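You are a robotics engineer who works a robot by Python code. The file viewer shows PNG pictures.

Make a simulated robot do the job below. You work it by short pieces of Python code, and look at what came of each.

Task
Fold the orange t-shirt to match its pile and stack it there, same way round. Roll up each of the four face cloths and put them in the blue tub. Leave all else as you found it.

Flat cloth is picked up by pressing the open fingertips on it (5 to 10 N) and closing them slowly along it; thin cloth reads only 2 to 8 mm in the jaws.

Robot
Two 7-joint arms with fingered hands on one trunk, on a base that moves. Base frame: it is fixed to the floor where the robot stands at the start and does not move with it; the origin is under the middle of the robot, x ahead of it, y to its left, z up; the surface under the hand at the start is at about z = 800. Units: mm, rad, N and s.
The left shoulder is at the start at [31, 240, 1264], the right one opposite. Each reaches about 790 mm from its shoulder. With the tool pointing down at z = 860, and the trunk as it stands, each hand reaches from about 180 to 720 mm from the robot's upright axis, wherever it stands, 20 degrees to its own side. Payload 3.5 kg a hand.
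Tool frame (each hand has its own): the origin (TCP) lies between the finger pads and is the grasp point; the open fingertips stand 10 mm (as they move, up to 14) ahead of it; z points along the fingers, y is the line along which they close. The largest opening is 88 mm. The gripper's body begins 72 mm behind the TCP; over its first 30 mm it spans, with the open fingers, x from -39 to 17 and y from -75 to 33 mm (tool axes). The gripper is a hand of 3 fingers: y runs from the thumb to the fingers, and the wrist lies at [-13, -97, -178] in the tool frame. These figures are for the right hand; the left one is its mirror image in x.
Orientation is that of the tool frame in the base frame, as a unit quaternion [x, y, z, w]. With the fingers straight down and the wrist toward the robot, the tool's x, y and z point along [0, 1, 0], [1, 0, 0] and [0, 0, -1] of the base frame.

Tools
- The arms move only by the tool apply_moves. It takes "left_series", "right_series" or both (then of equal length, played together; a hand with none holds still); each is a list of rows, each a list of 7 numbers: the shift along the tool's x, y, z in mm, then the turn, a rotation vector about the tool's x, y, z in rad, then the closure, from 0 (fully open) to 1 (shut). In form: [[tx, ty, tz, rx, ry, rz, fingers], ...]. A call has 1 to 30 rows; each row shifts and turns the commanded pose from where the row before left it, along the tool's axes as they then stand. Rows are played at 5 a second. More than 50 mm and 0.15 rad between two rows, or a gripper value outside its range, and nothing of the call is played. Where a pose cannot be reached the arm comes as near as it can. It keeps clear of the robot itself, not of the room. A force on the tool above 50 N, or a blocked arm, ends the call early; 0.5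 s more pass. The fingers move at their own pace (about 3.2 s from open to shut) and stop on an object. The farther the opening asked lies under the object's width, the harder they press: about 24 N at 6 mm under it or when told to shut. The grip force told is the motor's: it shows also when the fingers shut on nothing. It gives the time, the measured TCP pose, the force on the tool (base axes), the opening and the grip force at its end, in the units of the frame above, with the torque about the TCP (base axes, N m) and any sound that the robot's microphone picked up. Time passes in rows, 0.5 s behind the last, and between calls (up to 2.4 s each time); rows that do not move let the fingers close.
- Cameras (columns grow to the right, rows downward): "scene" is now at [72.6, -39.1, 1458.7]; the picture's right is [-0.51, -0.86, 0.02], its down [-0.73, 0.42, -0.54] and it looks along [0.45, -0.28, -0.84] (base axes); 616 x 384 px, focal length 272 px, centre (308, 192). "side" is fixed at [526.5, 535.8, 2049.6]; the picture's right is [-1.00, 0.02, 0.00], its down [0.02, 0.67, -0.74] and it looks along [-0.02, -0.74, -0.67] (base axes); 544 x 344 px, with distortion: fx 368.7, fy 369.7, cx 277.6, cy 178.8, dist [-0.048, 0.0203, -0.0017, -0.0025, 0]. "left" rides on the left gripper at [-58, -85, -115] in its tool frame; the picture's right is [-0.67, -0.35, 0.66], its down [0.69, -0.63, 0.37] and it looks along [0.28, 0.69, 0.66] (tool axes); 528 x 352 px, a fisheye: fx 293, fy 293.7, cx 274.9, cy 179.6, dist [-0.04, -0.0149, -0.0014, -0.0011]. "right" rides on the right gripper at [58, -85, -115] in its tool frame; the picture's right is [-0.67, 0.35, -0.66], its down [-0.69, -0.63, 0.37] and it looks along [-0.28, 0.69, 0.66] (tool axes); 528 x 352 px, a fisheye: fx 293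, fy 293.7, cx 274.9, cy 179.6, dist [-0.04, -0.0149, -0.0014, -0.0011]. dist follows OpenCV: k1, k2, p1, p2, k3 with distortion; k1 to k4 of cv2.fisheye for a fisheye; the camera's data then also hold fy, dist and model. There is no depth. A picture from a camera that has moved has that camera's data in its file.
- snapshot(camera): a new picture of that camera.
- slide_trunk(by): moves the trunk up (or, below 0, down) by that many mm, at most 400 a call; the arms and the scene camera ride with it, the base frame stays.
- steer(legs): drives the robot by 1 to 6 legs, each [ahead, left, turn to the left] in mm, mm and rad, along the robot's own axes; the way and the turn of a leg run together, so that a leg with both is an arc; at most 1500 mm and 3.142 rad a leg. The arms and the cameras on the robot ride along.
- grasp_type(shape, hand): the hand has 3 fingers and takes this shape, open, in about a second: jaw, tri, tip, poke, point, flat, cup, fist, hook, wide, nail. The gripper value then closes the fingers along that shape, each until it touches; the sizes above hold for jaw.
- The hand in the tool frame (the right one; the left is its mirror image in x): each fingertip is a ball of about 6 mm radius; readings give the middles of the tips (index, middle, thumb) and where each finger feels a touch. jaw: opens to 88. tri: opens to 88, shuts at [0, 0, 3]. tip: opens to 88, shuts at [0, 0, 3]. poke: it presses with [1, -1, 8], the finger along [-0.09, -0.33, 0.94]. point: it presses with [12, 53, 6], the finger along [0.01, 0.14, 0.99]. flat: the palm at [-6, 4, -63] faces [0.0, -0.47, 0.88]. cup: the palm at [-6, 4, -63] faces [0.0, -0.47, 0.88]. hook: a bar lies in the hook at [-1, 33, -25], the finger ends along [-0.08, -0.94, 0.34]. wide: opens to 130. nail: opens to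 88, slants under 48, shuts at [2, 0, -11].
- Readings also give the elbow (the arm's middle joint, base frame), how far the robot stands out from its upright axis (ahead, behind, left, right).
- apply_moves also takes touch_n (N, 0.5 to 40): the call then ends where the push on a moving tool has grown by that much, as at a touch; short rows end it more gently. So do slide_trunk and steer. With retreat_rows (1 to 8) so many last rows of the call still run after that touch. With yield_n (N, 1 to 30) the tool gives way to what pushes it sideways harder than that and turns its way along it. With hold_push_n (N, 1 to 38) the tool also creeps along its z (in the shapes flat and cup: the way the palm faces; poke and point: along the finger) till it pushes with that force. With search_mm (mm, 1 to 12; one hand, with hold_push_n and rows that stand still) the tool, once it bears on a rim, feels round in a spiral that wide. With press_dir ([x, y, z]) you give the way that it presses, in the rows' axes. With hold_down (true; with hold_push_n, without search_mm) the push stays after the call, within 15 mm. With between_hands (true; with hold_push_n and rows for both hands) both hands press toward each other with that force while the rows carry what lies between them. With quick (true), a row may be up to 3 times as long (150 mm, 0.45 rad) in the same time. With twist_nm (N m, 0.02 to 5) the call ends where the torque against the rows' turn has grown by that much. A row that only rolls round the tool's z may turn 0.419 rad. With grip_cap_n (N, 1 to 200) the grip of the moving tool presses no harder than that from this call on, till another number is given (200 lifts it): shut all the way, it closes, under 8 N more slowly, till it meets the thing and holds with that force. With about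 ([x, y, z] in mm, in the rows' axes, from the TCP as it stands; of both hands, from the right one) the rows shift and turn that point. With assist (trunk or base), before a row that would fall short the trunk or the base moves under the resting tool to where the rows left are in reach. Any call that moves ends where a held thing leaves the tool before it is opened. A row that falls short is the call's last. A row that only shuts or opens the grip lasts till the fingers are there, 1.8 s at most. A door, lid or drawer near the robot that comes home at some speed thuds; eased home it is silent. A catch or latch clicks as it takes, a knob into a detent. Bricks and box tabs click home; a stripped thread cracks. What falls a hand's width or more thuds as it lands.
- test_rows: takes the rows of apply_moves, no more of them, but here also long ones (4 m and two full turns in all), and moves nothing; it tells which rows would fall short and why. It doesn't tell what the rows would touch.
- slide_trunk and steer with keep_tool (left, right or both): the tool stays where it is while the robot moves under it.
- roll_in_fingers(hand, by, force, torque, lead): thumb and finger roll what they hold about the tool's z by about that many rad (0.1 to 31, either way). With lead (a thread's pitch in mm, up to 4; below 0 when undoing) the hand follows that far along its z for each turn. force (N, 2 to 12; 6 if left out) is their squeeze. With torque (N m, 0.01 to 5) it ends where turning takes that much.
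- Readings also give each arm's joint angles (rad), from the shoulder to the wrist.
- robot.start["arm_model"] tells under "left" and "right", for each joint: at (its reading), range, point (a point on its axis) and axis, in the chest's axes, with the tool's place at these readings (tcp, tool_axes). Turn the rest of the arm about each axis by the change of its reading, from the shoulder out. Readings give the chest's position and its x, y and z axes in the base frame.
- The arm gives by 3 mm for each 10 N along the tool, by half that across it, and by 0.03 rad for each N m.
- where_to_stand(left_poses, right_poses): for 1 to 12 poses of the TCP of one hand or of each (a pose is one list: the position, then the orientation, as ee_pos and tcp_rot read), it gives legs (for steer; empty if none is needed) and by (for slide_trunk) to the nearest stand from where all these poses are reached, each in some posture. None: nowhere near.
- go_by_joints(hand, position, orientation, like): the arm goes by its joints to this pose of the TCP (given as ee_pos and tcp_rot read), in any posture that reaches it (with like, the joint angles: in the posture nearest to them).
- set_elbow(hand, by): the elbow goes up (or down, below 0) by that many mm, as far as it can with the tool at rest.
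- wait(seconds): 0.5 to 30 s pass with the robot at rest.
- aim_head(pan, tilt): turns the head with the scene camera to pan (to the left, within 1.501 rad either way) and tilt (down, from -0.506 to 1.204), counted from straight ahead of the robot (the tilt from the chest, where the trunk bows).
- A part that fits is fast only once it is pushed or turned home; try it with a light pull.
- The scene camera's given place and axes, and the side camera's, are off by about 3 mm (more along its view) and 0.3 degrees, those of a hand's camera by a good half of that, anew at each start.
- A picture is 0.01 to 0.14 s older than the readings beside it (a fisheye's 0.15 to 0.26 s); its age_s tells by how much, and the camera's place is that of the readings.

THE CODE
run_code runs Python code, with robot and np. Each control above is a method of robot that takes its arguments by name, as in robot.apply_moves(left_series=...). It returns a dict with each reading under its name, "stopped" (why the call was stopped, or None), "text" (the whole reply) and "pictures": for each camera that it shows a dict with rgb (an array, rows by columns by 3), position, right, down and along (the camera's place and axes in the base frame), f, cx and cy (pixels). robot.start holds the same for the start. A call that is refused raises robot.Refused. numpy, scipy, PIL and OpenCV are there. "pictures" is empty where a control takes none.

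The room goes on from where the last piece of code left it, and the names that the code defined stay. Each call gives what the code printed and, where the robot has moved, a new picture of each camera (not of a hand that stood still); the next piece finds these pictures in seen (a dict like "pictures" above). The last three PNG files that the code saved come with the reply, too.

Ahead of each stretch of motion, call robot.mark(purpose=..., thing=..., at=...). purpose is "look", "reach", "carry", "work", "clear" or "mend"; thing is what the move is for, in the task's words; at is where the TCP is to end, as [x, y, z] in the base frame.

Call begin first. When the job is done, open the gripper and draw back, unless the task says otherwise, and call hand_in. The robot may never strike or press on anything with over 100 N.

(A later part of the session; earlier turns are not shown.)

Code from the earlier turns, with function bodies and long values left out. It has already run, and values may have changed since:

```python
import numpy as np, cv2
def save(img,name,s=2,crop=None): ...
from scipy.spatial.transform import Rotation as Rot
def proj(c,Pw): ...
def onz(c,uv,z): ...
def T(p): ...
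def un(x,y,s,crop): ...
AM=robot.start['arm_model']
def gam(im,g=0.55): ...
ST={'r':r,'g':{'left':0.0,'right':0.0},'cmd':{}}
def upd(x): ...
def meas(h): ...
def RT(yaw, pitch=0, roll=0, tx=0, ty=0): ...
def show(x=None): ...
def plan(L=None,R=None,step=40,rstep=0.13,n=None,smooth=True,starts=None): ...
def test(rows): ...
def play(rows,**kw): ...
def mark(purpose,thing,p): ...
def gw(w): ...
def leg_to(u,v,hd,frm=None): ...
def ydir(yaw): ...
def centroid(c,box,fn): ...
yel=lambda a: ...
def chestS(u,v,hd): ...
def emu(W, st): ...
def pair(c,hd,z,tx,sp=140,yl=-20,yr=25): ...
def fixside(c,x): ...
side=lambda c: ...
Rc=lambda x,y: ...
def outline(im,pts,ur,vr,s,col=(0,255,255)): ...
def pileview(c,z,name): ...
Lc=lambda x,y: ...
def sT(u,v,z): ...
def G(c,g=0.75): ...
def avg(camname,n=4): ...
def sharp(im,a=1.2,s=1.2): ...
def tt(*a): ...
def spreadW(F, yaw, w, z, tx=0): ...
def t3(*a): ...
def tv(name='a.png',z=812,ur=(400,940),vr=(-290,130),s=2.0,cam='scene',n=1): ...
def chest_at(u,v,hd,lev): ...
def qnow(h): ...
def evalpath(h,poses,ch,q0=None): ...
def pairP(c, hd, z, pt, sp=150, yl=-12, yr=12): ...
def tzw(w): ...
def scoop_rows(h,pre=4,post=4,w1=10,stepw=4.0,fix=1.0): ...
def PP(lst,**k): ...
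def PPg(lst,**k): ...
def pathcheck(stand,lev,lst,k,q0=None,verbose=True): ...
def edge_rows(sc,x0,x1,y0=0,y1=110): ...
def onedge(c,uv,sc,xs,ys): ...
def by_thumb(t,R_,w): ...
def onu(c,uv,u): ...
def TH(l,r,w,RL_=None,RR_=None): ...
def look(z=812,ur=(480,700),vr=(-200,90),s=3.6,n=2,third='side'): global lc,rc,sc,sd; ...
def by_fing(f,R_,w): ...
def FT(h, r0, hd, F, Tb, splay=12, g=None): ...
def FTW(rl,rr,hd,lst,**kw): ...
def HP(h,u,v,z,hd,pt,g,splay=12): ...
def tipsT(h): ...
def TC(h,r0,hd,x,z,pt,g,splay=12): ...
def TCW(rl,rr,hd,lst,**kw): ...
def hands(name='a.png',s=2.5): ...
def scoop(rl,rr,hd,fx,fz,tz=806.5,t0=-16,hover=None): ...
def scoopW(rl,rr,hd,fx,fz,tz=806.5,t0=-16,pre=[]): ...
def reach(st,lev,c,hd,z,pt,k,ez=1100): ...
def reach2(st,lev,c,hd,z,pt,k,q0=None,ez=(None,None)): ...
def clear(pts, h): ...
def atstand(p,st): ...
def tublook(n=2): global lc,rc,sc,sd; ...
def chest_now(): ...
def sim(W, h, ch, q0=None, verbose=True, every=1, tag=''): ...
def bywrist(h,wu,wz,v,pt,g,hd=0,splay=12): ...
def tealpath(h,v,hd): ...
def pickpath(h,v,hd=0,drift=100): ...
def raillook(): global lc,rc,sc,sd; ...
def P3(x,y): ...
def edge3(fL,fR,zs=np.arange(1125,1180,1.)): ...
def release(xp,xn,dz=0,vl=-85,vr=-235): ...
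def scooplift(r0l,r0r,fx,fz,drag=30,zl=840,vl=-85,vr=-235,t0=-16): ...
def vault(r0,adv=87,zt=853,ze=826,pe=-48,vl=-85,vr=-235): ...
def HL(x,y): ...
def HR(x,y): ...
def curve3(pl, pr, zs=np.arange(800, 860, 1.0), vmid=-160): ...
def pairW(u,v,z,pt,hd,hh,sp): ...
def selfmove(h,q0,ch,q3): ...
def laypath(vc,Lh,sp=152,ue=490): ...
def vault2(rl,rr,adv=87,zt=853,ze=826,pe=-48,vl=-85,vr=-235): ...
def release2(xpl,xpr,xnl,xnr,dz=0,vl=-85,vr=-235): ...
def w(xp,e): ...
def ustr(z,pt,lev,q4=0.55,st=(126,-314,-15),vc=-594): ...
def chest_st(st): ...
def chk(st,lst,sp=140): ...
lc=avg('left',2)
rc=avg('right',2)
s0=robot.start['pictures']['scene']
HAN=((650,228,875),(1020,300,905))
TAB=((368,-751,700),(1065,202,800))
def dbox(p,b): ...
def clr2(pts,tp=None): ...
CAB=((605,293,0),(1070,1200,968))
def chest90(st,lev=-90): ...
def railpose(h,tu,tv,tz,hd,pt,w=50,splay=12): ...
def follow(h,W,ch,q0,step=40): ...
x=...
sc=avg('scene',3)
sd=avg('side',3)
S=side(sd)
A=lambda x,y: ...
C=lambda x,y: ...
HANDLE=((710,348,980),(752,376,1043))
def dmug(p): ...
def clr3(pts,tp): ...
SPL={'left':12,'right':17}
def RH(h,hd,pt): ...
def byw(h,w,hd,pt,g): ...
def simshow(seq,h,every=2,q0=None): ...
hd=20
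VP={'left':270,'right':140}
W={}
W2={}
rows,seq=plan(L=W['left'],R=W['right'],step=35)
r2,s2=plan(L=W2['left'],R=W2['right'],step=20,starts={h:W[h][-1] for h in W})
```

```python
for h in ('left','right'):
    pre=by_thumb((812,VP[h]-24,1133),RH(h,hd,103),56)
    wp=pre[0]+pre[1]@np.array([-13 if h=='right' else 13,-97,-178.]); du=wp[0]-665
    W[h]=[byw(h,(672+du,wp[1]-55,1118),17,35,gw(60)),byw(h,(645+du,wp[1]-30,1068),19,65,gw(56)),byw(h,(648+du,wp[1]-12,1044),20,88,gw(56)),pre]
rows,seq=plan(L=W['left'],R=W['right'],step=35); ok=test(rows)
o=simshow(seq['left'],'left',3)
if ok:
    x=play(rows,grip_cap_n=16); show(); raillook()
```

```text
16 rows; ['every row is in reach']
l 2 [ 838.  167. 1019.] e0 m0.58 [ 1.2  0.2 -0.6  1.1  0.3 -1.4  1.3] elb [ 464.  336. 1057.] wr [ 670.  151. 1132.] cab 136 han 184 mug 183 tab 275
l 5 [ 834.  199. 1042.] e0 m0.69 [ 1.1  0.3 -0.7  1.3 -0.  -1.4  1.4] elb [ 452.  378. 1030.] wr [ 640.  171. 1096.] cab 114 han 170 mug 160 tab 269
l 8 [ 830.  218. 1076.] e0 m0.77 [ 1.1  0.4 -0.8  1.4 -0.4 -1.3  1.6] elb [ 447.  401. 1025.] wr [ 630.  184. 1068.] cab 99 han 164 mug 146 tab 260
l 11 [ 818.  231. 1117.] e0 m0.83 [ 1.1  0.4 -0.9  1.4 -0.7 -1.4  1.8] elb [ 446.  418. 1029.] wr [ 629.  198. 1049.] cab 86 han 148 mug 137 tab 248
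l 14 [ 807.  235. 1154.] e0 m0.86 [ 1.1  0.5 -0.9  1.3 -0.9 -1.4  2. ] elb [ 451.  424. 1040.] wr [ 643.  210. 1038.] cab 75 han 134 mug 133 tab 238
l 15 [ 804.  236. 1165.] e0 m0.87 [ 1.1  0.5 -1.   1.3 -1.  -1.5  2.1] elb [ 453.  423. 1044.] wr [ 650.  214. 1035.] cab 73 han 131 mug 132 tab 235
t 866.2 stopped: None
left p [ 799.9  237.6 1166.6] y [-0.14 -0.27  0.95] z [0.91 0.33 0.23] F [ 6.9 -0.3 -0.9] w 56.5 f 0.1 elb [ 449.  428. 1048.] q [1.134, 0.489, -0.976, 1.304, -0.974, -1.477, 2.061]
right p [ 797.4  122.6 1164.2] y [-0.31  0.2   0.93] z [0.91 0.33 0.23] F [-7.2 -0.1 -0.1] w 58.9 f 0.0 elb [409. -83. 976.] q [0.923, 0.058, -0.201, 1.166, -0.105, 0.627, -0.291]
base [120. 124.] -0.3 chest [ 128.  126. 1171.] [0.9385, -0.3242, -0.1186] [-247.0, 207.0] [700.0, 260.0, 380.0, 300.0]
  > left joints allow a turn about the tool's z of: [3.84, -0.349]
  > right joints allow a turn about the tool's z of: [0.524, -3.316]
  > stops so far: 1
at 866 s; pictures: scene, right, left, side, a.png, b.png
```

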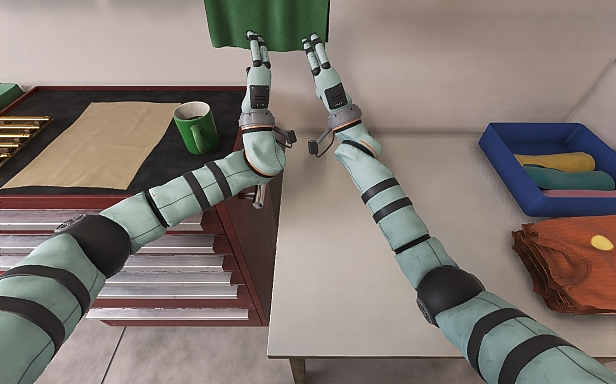

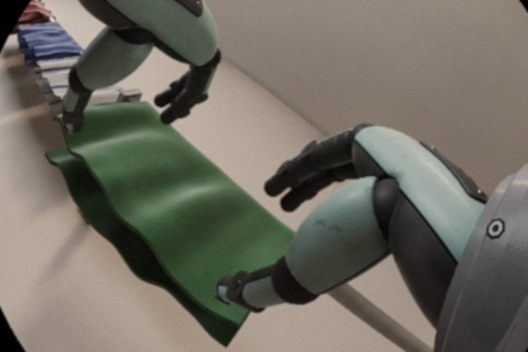

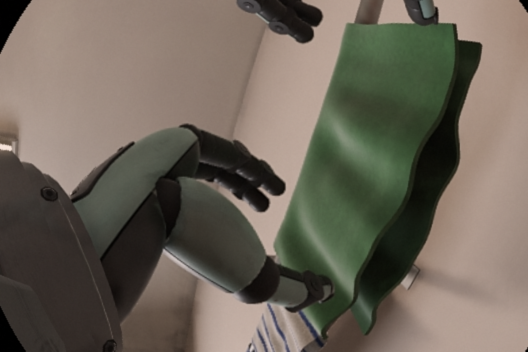

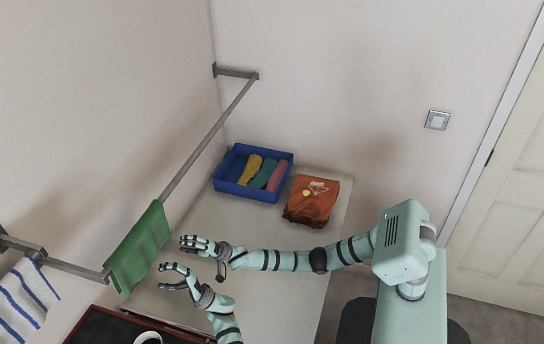

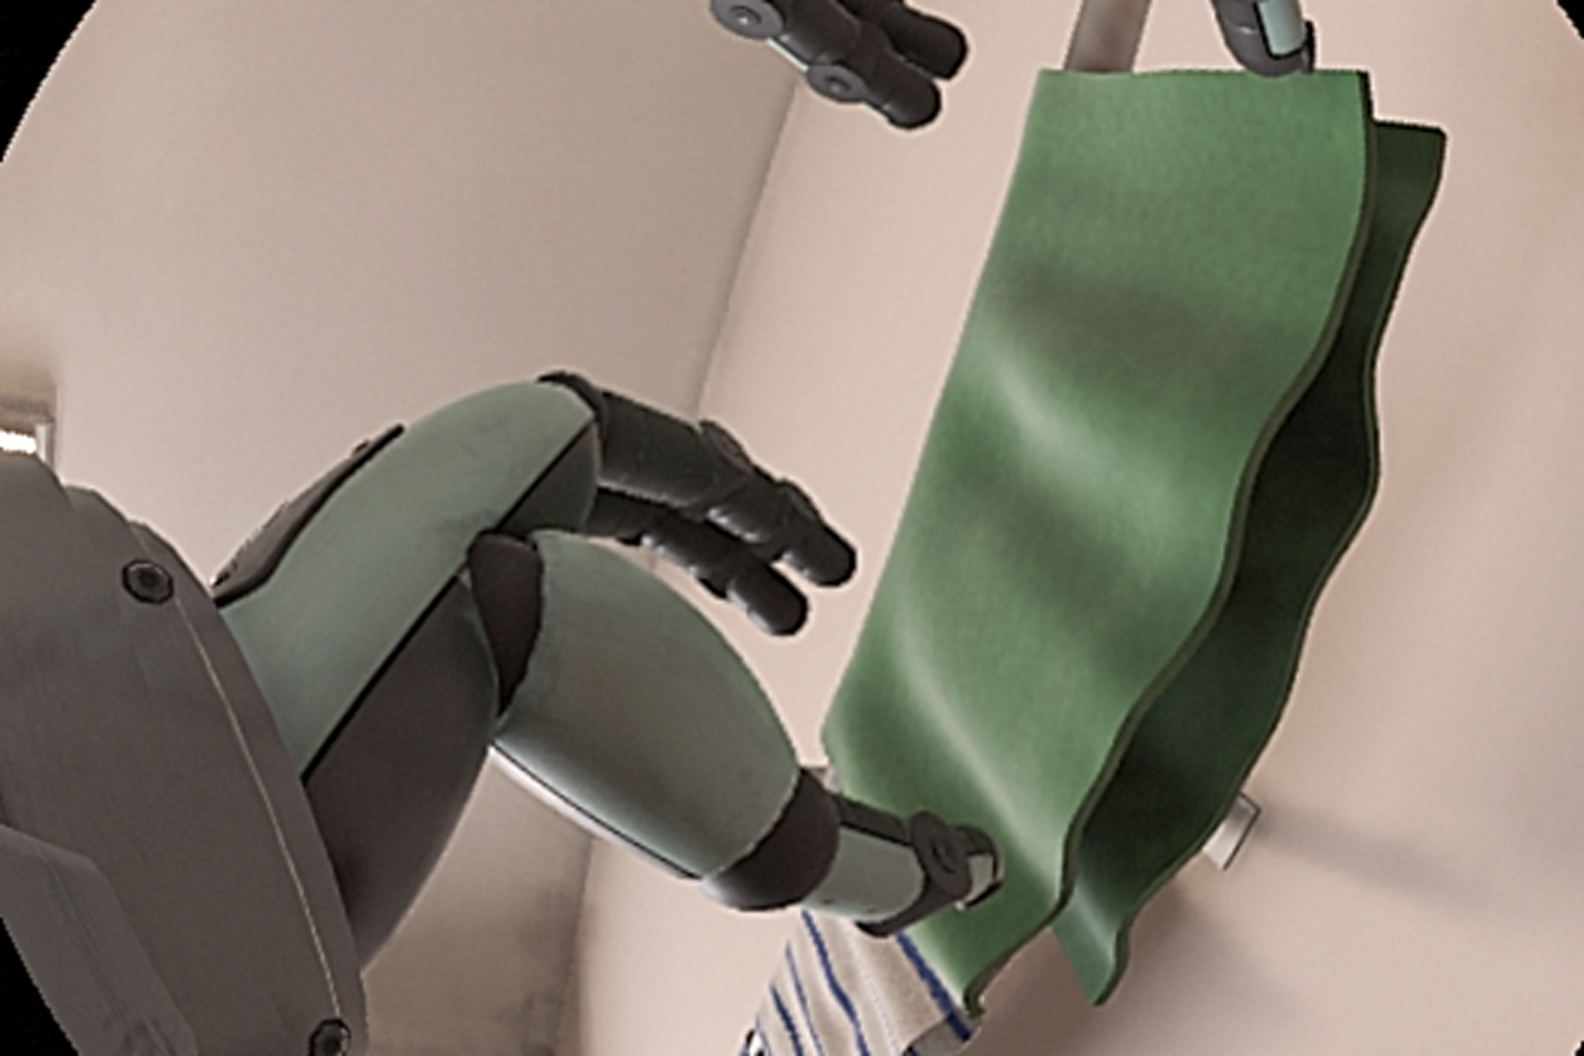

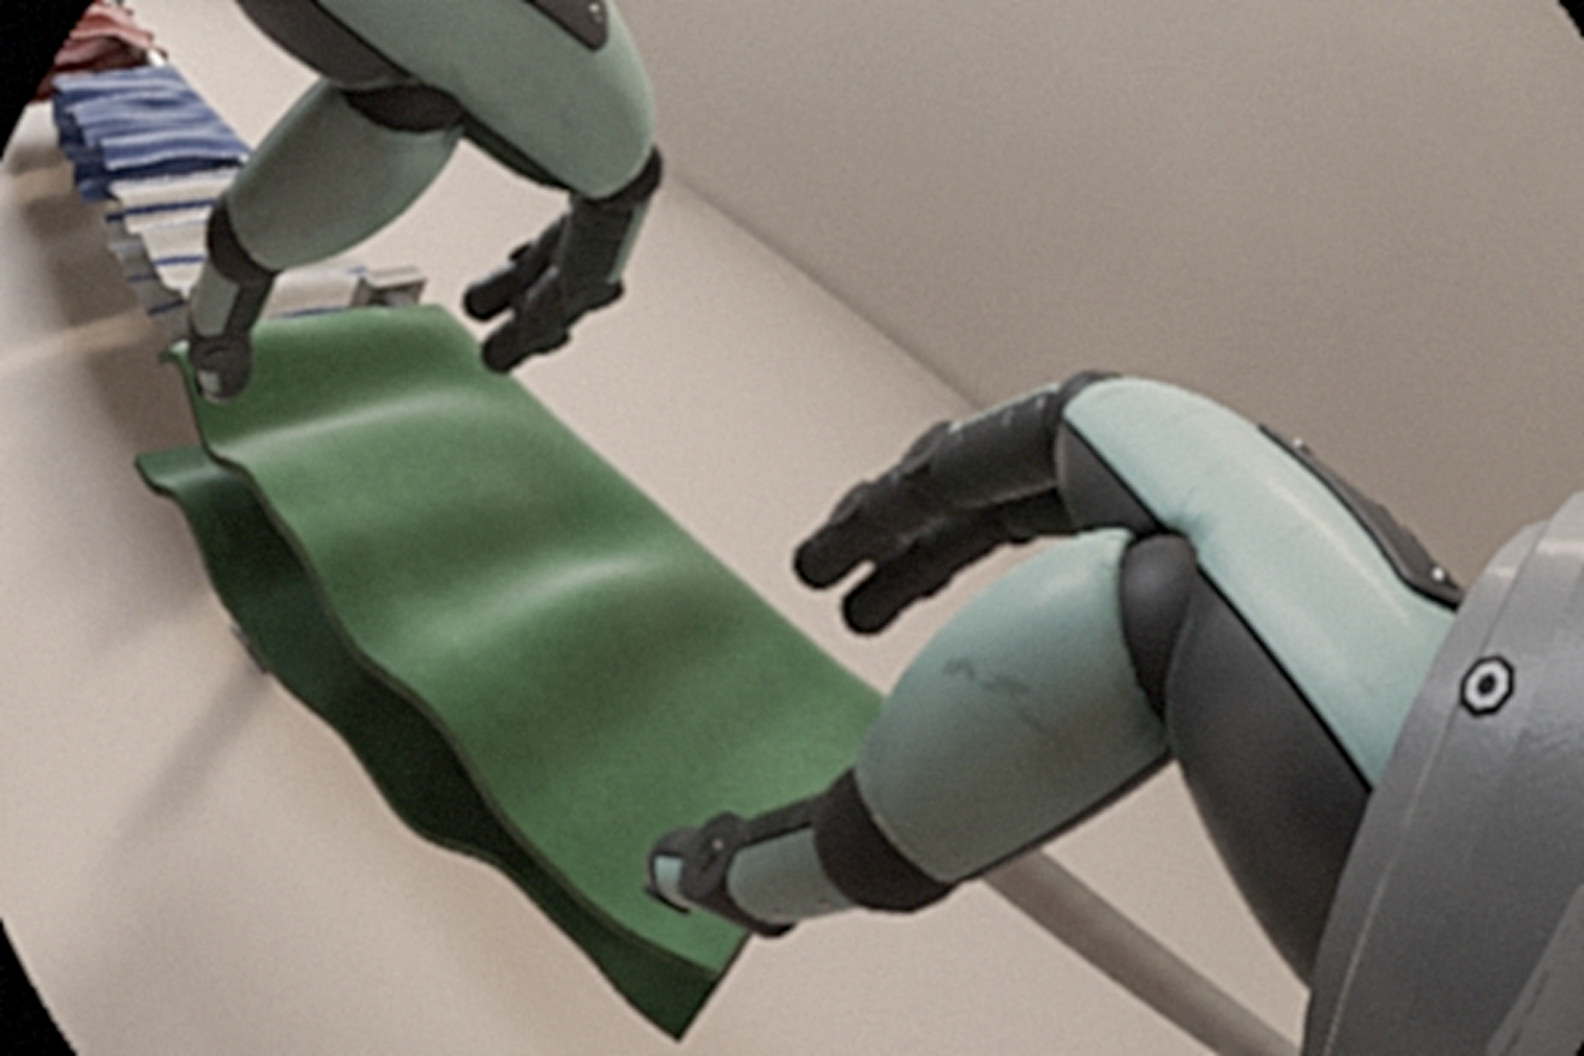

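```python
save(gam(sharp(sc['rgb']),0.8),'c.png',6,(200,90,400,220))
fL=[(1364,74),(1370,150),(1358,240),(1325,345),(1262,445),(1238,520),(1222,590),(1185,660),(1132,725),(1085,805),(1068,870),(1055,915),(1010,960),(975,992),(972,1015)]
fR=[(715,972),(650,950),(570,895),(505,820),(440,725),(400,685),(355,652),(310,565),(270,505),(245,470),(210,452),(195,400),(180,360),(165,352)]
b=edge3(fL,fR)
print('front right corner',t3((lc,P3(1364,74)),(rc,P3(715,972))),'back right',t3((lc,P3(1443,132)),(rc,P3(680,1040))),'back left',t3((lc,P3(1100,1002)),(rc,P3(138,460))),'front left',t3((lc,P3(972,1015)),(rc,P3(165,355))))
bL=[(1443,132),(1432,200),(1392,300),(1372,390),(1376,480),(1345,555),(1305,630),(1275,725),(1220,820),(1145,895),(1122,960),(1100,1002)]
bR=[(680,1040),(610,975),(540,905),(490,860),(420,832),(350,750),(280,682),(225,600),(185,510),(155,487),(138,460)]
b2=edge3(bL,bR)
print(ST['r']['text'])
```

```text
z 1141.0 e 4.8
 L [[840.0, 104.0], [846.0, 116.0], [848.0, 133.0], [847.0, 153.0], [839.0, 172.0], [841.0, 185.0], [844.0, 197.0], [842.0, 211.0], [837.0, 224.0], [835.0, 241.0], [840.0, 256.0], [843.0, 269.0], [838.0, 281.0], [834.0, 290.0], [837.0, 299.0]]
 R [[840.0, 99.0], [849.0, 111.0], [853.0, 130.0], [849.0, 149.0], [841.0, 170.0], [842.0, 182.0], [846.0, 196.0], [838.0, 215.0], [835.0, 233.0], [835.0, 245.0], [842.0, 262.0], [835.0, 273.0], [831.0, 285.0], [834.0, 294.0]]
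front right corner (array([ 851.2,   97.2, 1149.7]), [0.8, 0.8]) back right (array([ 890.3,   88.4, 1154.3]), [1.3, 1.3]) back left (array([ 875.9,  302. , 1140.2]), [0.1, 0.1]) front left (array([ 852.5,  316.9, 1154.1]), [0.1, 0.1])
z 1136.0 e 3.3
 L [[861.0, 103.0], [861.0, 118.0], [856.0, 140.0], [858.0, 156.0], [869.0, 170.0], [869.0, 185.0], [866.0, 200.0], [871.0, 220.0], [870.0, 243.0], [860.0, 261.0], [866.0, 281.0], [869.0, 296.0]]
 R [[862.0, 93.0], [859.0, 113.0], [856.0, 133.0], [856.0, 146.0], [869.0, 163.0], [868.0, 187.0], [873.0, 213.0], [870.0, 239.0], [861.0, 263.0], [868.0, 282.0], [869.0, 294.0]]
time_s: 866.2
left_ee_pos: [833.6, -37.2, 1166.6]
left_tcp_rot: [0.479, 0.395, 0.613, 0.489]
left_wrist_force: [6.4, -2.5, -0.9]
left_ft_torque: [-0.45, -0.81, 0.0]
left_grip_width: 56.5
left_finger_force: 0.1
left_shape: jaw
left_fingertips: [[-5.1, 34.2, 2.9], [9.1, 34.1, 2.8], [-0.5, -34.7, 3.3]]
left_joint angles: [1.134, 0.489, -0.976, 1.304, -0.974, -1.477, 2.061]
left_elbow: [564.0, 258.0, 1048.0]
right_ee_pos: [793.6, -145.1, 1164.2]
right_tcp_rot: [0.364, 0.502, 0.47, 0.628]
right_wrist_force: [-6.8, 2.3, -0.1]
right_ft_torque: [-0.35, 0.43, -0.26]
right_grip_width: 58.9
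right_finger_force: 0.0
right_shape: jaw
right_fingertips: [[4.8, 33.7, 3.9], [-8.8, 34.3, 3.4], [0.1, -34.3, 3.3]]
right_joint angles: [0.923, 0.058, -0.201, 1.166, -0.105, 0.627, -0.291]
right_elbow: [359.0, -212.0, 976.0]
left joints allow a turn about the tool's z of: [3.84, -0.349]
right joints allow a turn about the tool's z of: [0.524, -3.316]
trunk travel left (down, up): [-247.0, 207.0]
robot x, y, heading: [154.0, 78.2, -0.338]
stands out: [700.0, 260.0, 380.0, 300.0]
chest position: [162.6, 77.4, 1170.8]
chest axes: [[0.9385, -0.3242, -0.1186], [0.3265, 0.9452, -0.0003], [0.1122, -0.0385, 0.9929]]
head pan, tilt: [0.0, 0.719]
stops so far: 1
at 866 s; pictures: c.png
```

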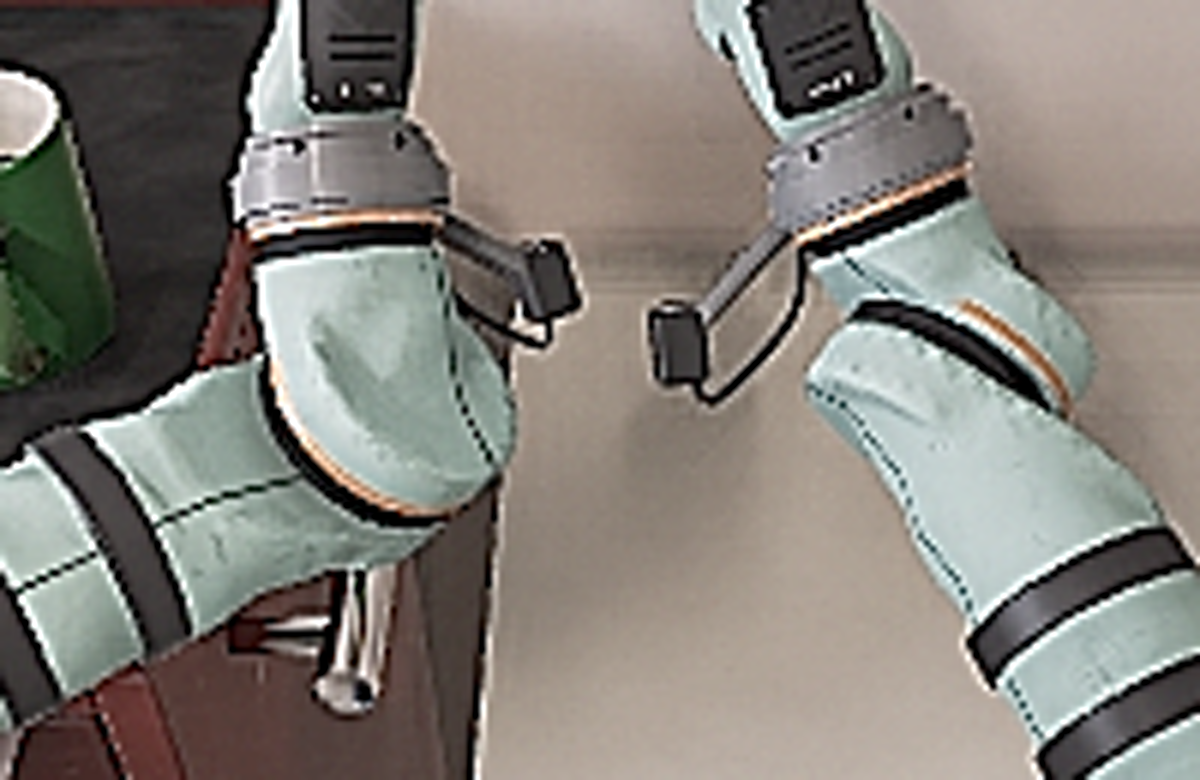

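```python
sd=avg('side',4); S=side(sd)
save(gam(sharp(sd['rgb']),0.8),'c.png',10,(95,190,205,310))
Sp=[C(*p) for p in [(393,714),(420,700),(430,660),(432,637),(470,612),(510,575),(535,535),(560,495),(592,455),(598,415),(630,378),(671,345)]]
Sd=np.vstack([np.linspace(a,b,20) for a,b in zip(np.array(Sp[:-1]),np.array(Sp[1:]))])
def cross(cam,pts):
    out=[]
    for p in pts:
        best=None
        for z in np.arange(1130,1175,.5):
            P=onz(cam,P3(*p),z); d=np.linalg.norm(Sd-proj(S,P),axis=1).min()
            if best is None or d<best[0]: best=(d,T(P))
        out.append(best[1].round(0).tolist())
    return out
print(cross(lc,fL)); print(cross(rc,fR))
for z in (1152,):
    print('back L',[T(onz(lc,P3(*p),z)).round(0)[:2].tolist() for p in bL]); print('back R',[T(onz(rc,P3(*p),z)).round(0)[:2].tolist() for p in bR])
```

```text
[[852.0, 97.0, 1152.0], [858.0, 111.0, 1151.0], [862.0, 128.0, 1152.0], [862.0, 150.0, 1153.0], [854.0, 173.0, 1154.0], [855.0, 187.0, 1154.0], [857.0, 201.0, 1152.0], [856.0, 216.0, 1152.0], [854.0, 233.0, 1156.0], [855.0, 254.0, 1158.0], [862.0, 274.0, 1160.0], [866.0, 288.0, 1160.0], [859.0, 303.0, 1159.0], [855.0, 315.0, 1160.0], [860.0, 326.0, 1160.0]]
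[[854.0, 97.0, 1150.0], [860.0, 110.0, 1148.0], [864.0, 130.0, 1148.0], [863.0, 152.0, 1150.0], [856.0, 175.0, 1152.0], [857.0, 189.0, 1152.0], [858.0, 203.0, 1150.0], [855.0, 228.0, 1154.0], [856.0, 250.0, 1156.0], [859.0, 268.0, 1159.0], [867.0, 286.0, 1158.0], [860.0, 302.0, 1160.0], [857.0, 319.0, 1162.0], [859.0, 327.0, 1160.0]]
back L [[885.0, 91.0], [885.0, 108.0], [879.0, 134.0], [881.0, 153.0], [895.0, 170.0], [894.0, 187.0], [891.0, 206.0], [897.0, 229.0], [896.0, 256.0], [884.0, 278.0], [891.0, 301.0], [894.0, 319.0]]
back R [[889.0, 89.0], [885.0, 112.0], [882.0, 135.0], [882.0, 151.0], [898.0, 170.0], [896.0, 198.0], [902.0, 229.0], [899.0, 259.0], [888.0, 287.0], [896.0, 309.0], [897.0, 324.0]]
at 866 s; pictures: c.png
```

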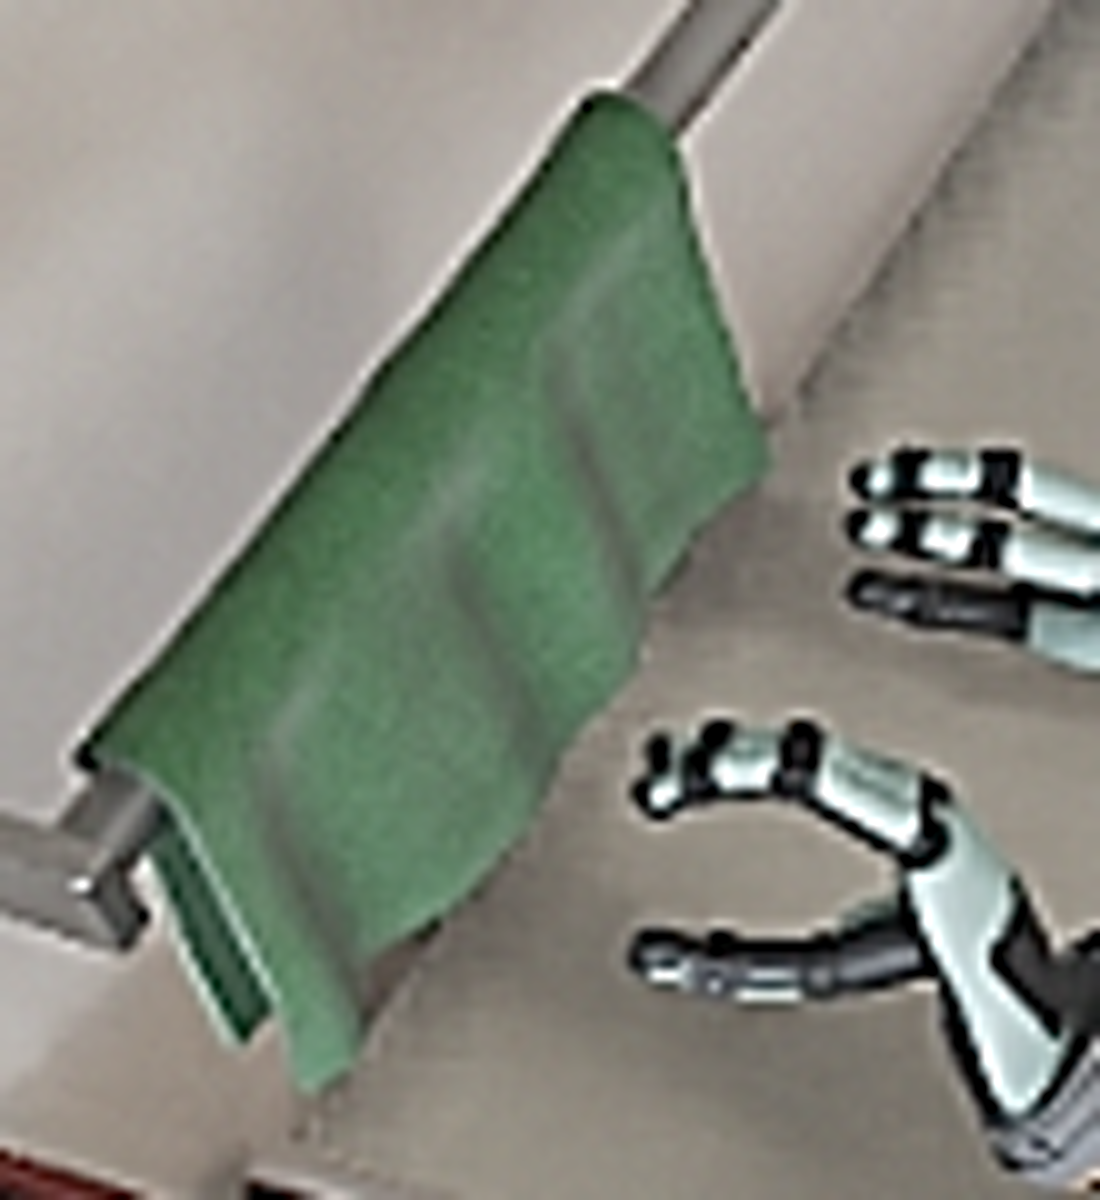

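```python
print('back-left corner',t3((S,un(243,1043,10,(95,190))),(rc,P3(138,460))),t3((S,un(243,1043,10,(95,190))),(lc,P3(1100,1002))))
L=[by_thumb((867,268,1138),RH('left',20,110),54)]; R=[by_thumb((871,142,1133),RH('right',20,105),54)]
rows,seq=plan(L=L,R=R,step=14); ok=test(rows)
o=simshow(seq['left'],'left',2); o=simshow(seq['right'],'right',2)
```

```text
back-left corner (array([ 890.8,  314.5, 1149.4]), [2.7, 2.7]) (array([ 891.1,  314. , 1150.4]), [1.6, 1.6])
5 rows; ['every row is in reach']
l 1 [ 822.  245. 1167.] e0 m0.80 [ 1.2  0.4 -1.   1.1 -1.  -1.5  2.2] elb [ 459.  414. 1055.] wr [ 674.  226. 1029.] cab 70 han 124 mug 115 tab 231
l 3 [ 845.  253. 1167.] e0 m0.63 [ 1.2  0.4 -1.   0.9 -1.1 -1.5  2.4] elb [ 466.  393. 1065.] wr [ 703.  236. 1023.] cab 68 han 118 mug 97 tab 225
l 4 [ 856.  257. 1167.] e0 m0.53 [ 1.3  0.3 -1.   0.7 -1.1 -1.5  2.5] elb [ 470.  377. 1072.] wr [ 717.  241. 1020.] cab 67 han 115 mug 90 tab 223
r 1 [ 821.  132. 1164.] e0 m0.45 [ 1.   0.  -0.2  0.9 -0.1  0.8 -0.3] elb [ 430.  -68. 1002.] wr [ 693.   43. 1034.] cab 244 han 226 mug 256 tab 202
r 3 [ 845.  142. 1163.] e0 m0.43 [ 1.2  0.  -0.2  0.7 -0.1  1.  -0.4] elb [ 450.  -50. 1041.] wr [ 718.   53. 1032.] cab 234 han 216 mug 244 tab 232
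r 4 [ 857.  147. 1163.] e0 m0.35 [ 1.3  0.  -0.2  0.4 -0.2  1.1 -0.4] elb [ 463.  -33. 1078.] wr [ 731.   58. 1031.] cab 230 han 211 mug 239 tab 231
at 866 s; pictures: scene, side
```

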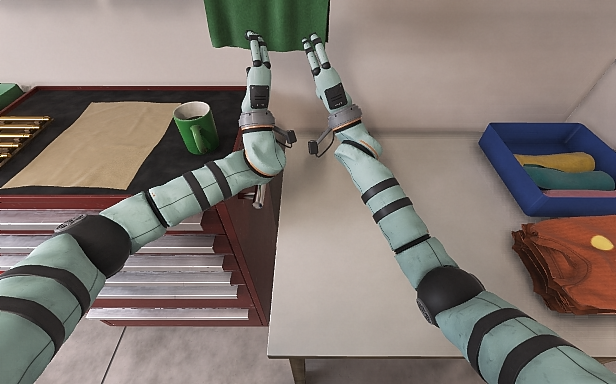

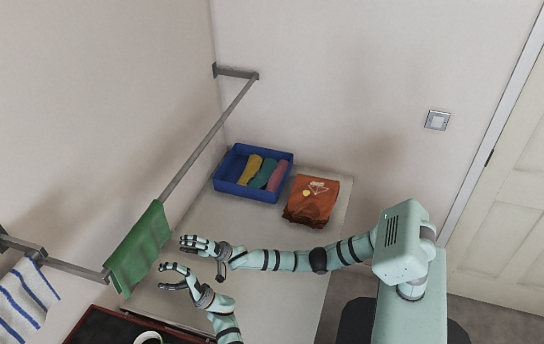

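```python
x=play(rows); show(); raillook()
for h in ('left','right'):
    p,R_=meas(h); print(h,'thumb',(p+R_@np.array(ST['r'][h+'_fingertips'][2])).round(1),'fingers',[(p+R_@np.array(ST['r'][h+'_fingertips'][i])).round(1) for i in (0,1)])
save(gam(sharp(sd['rgb']),0.8),'c.png',10,(95,190,205,310))
```

```text
t 868.1 stopped: None
left p [ 856.6  256.6 1167.1] y [-0.25 -0.31  0.92] z [0.88 0.32 0.34] F [ 3.8 -1.4  1.6] w 55.4 f 0.1 elb [ 466.  378. 1071.] q [1.269, 0.36, -1.005, 0.773, -1.157, -1.494, 2.456]
right p [ 859.   147.4 1162.4] y [-0.33  0.18  0.92] z [0.91 0.33 0.26] F [-7.6  0.4  1.3] w 55.1 f 0.0 elb [ 461.  -33. 1083.] q [1.337, 0.005, -0.169, 0.358, -0.173, 1.147, -0.447]
base [120. 124.] -0.3 chest [ 129.  126. 1171.] [0.9385, -0.3242, -0.1192] [-247.0, 207.0] [760.0, 260.0, 330.0, 310.0]
  > left joints allow a turn about the tool's z of: [4.014, -0.349]
  > right joints allow a turn about the tool's z of: [0.0, -2.618]
  > stops so far: 1
left thumb [ 867.4  268.5 1136.9] fingers [array([ 853.1,  242.9, 1197.5]), array([ 847. ,  255.1, 1201.2])]
right thumb [ 872.6  141.6 1131.7] fingers [array([ 849.6,  159.2, 1193. ]), array([ 852.6,  145.1, 1196.7])]
at 868 s; pictures: scene, right, left, side, a.png, b.png, c.png
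```

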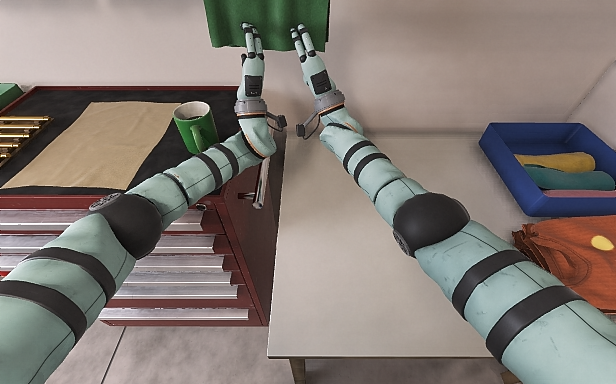

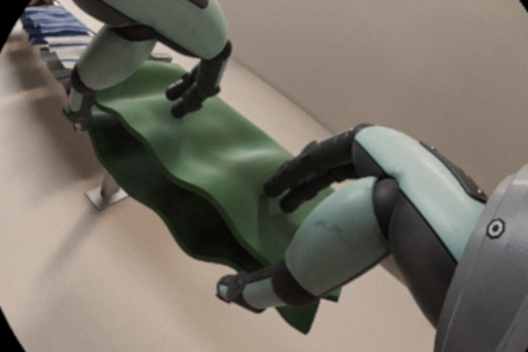

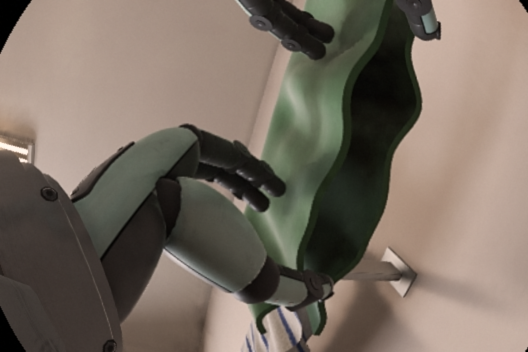

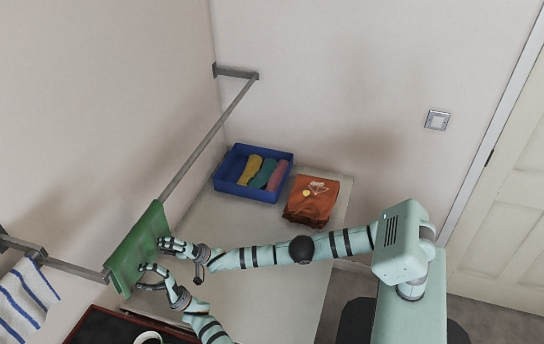

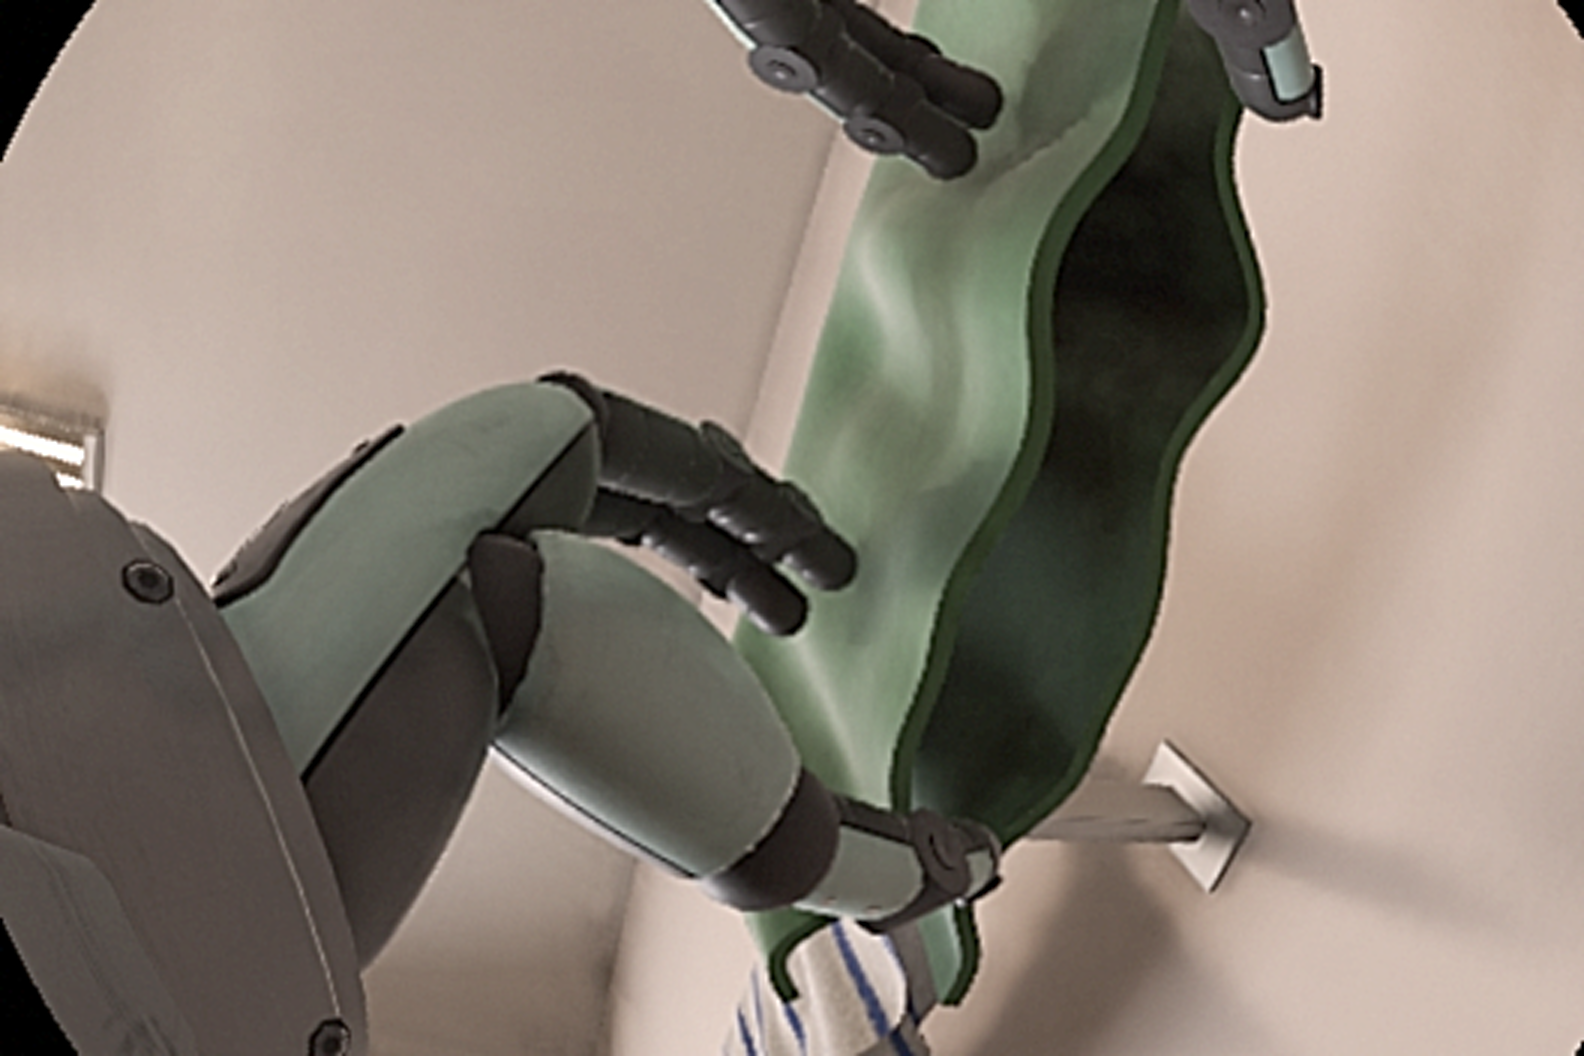

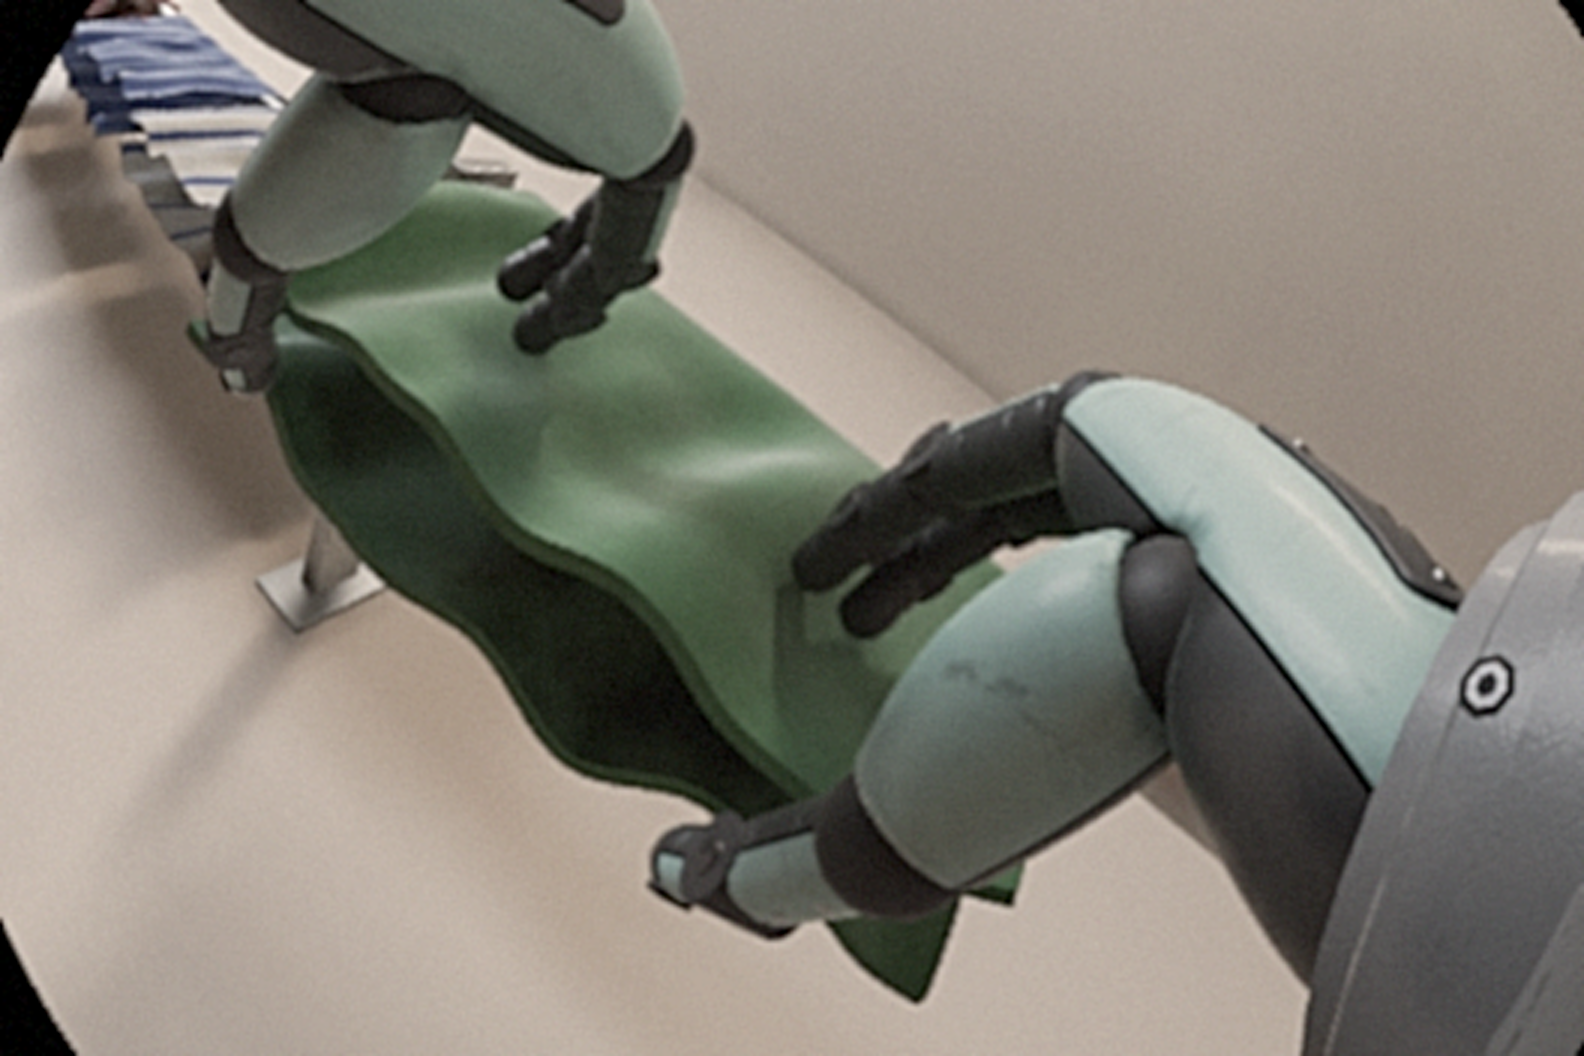

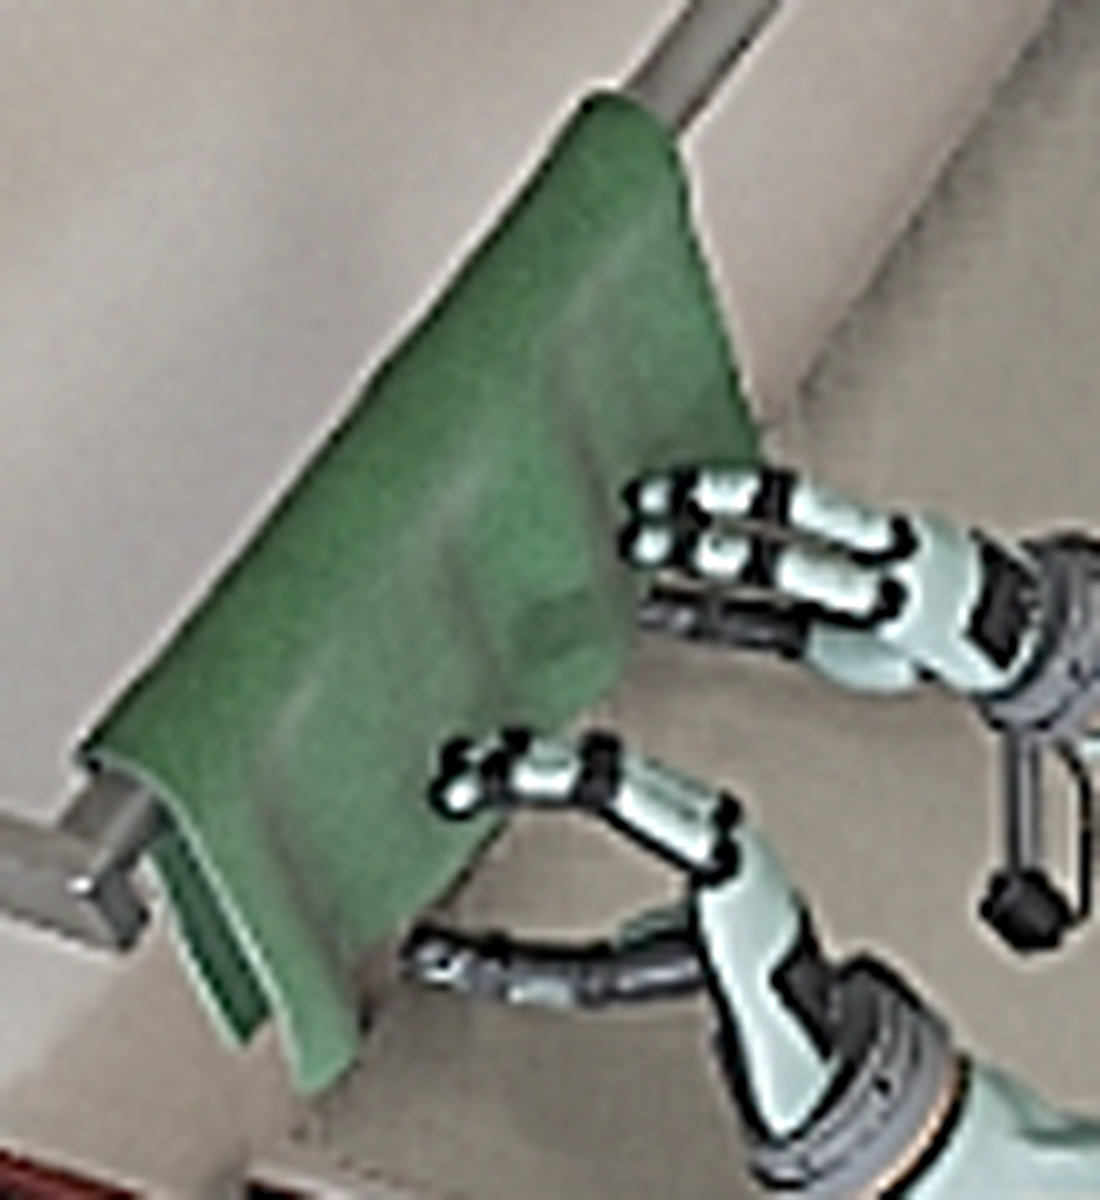

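```python
S=side(sd)
fL=[(1165,10),(1135,125),(1065,215),(1040,290),(1040,400),(1020,480),(955,590),(935,670),(903,760),(900,800)]
bL=[(1228,130),(1230,200),(1255,300),(1240,360),(1180,440),(1163,520),(1148,630),(1085,760),(1050,805),(1005,835)]
fR=[(800,790),(745,745),(690,680),(640,605),(590,572),(515,535),(470,475),(440,425),(375,380),(345,342),(290,312)]
bR=[(715,808),(670,783),(580,770),(530,715),(475,640),(385,580),(305,485),(272,400)]
for z in (1150,1156):
    print(z,'fL',[T(onz(lc,P3(*p),z)).round(0)[:2].tolist() for p in fL]); print(z,'fR',[T(onz(rc,P3(*p),z)).round(0)[:2].tolist() for p in fR])
print('bL',[T(onz(lc,P3(*p),1151)).round(0)[:2].tolist() for p in bL]); print('bR',[T(onz(rc,P3(*p),1151)).round(0)[:2].tolist() for p in bR])
print('right corner',t3((rc,P3(1012,903)),(S,un(765,462,10,(95,190)))),'left corner',t3((lc,P3(790,1000)),(S,un(310,1092,10,(95,190)))))
print('wave',t3((lc,P3(1040,290)),(rc,P3(640,605))),t3((lc,P3(1020,480)),(rc,P3(515,535))),t3((lc,P3(955,590)),(rc,P3(440,425))))
print([T(onz(S,un(*p,10,(95,190)),1155)).round(0)[:2].tolist() for p in [(355,960),(400,925),(445,885),(490,835)]],[T(onz(S,un(*p,10,(95,190)),1150)).round(0)[:2].tolist() for p in [(570,715),(618,680),(635,620)]])
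```

```text
1150 fL [[863.0, 132.0], [863.0, 153.0], [856.0, 171.0], [855.0, 183.0], [860.0, 198.0], [861.0, 210.0], [857.0, 228.0], [858.0, 241.0], [859.0, 258.0], [861.0, 265.0]]
1150 fR [[862.0, 136.0], [861.0, 148.0], [858.0, 161.0], [853.0, 175.0], [855.0, 186.0], [860.0, 201.0], [857.0, 215.0], [854.0, 225.0], [857.0, 245.0], [856.0, 256.0], [861.0, 277.0]]
1156 fL [[866.0, 128.0], [866.0, 151.0], [859.0, 170.0], [858.0, 182.0], [864.0, 198.0], [865.0, 211.0], [860.0, 230.0], [861.0, 244.0], [862.0, 261.0], [864.0, 269.0]]
1156 fR [[867.0, 135.0], [867.0, 148.0], [863.0, 162.0], [858.0, 177.0], [860.0, 188.0], [865.0, 204.0], [862.0, 219.0], [858.0, 230.0], [862.0, 250.0], [860.0, 262.0], [866.0, 284.0]]
bL [[880.0, 145.0], [884.0, 156.0], [895.0, 170.0], [895.0, 180.0], [888.0, 196.0], [890.0, 210.0], [896.0, 229.0], [894.0, 255.0], [891.0, 265.0], [884.0, 272.0]]
bR [[878.0, 145.0], [881.0, 154.0], [895.0, 169.0], [893.0, 183.0], [888.0, 200.0], [895.0, 226.0], [893.0, 257.0], [883.0, 276.0]]
right corner (array([ 855. ,   93.5, 1153.6]), [1.2, 1.2]) left corner (array([ 860.1,  323.9, 1159.2]), [1.1, 1.1])
wave (array([ 864.8,  180.2, 1166.8]), [1.3, 1.3]) (array([ 873.3,  211.2, 1168.4]), [2.0, 2.0]) (array([ 860.3,  230.7, 1157.7]), [0.7, 0.7])
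[[875.0, 283.0], [869.0, 269.0], [864.0, 254.0], [861.0, 236.0]] [[864.0, 191.0], [857.0, 176.0], [864.0, 155.0]]
at 868 s; pictures: none, as the robot has not moved
```

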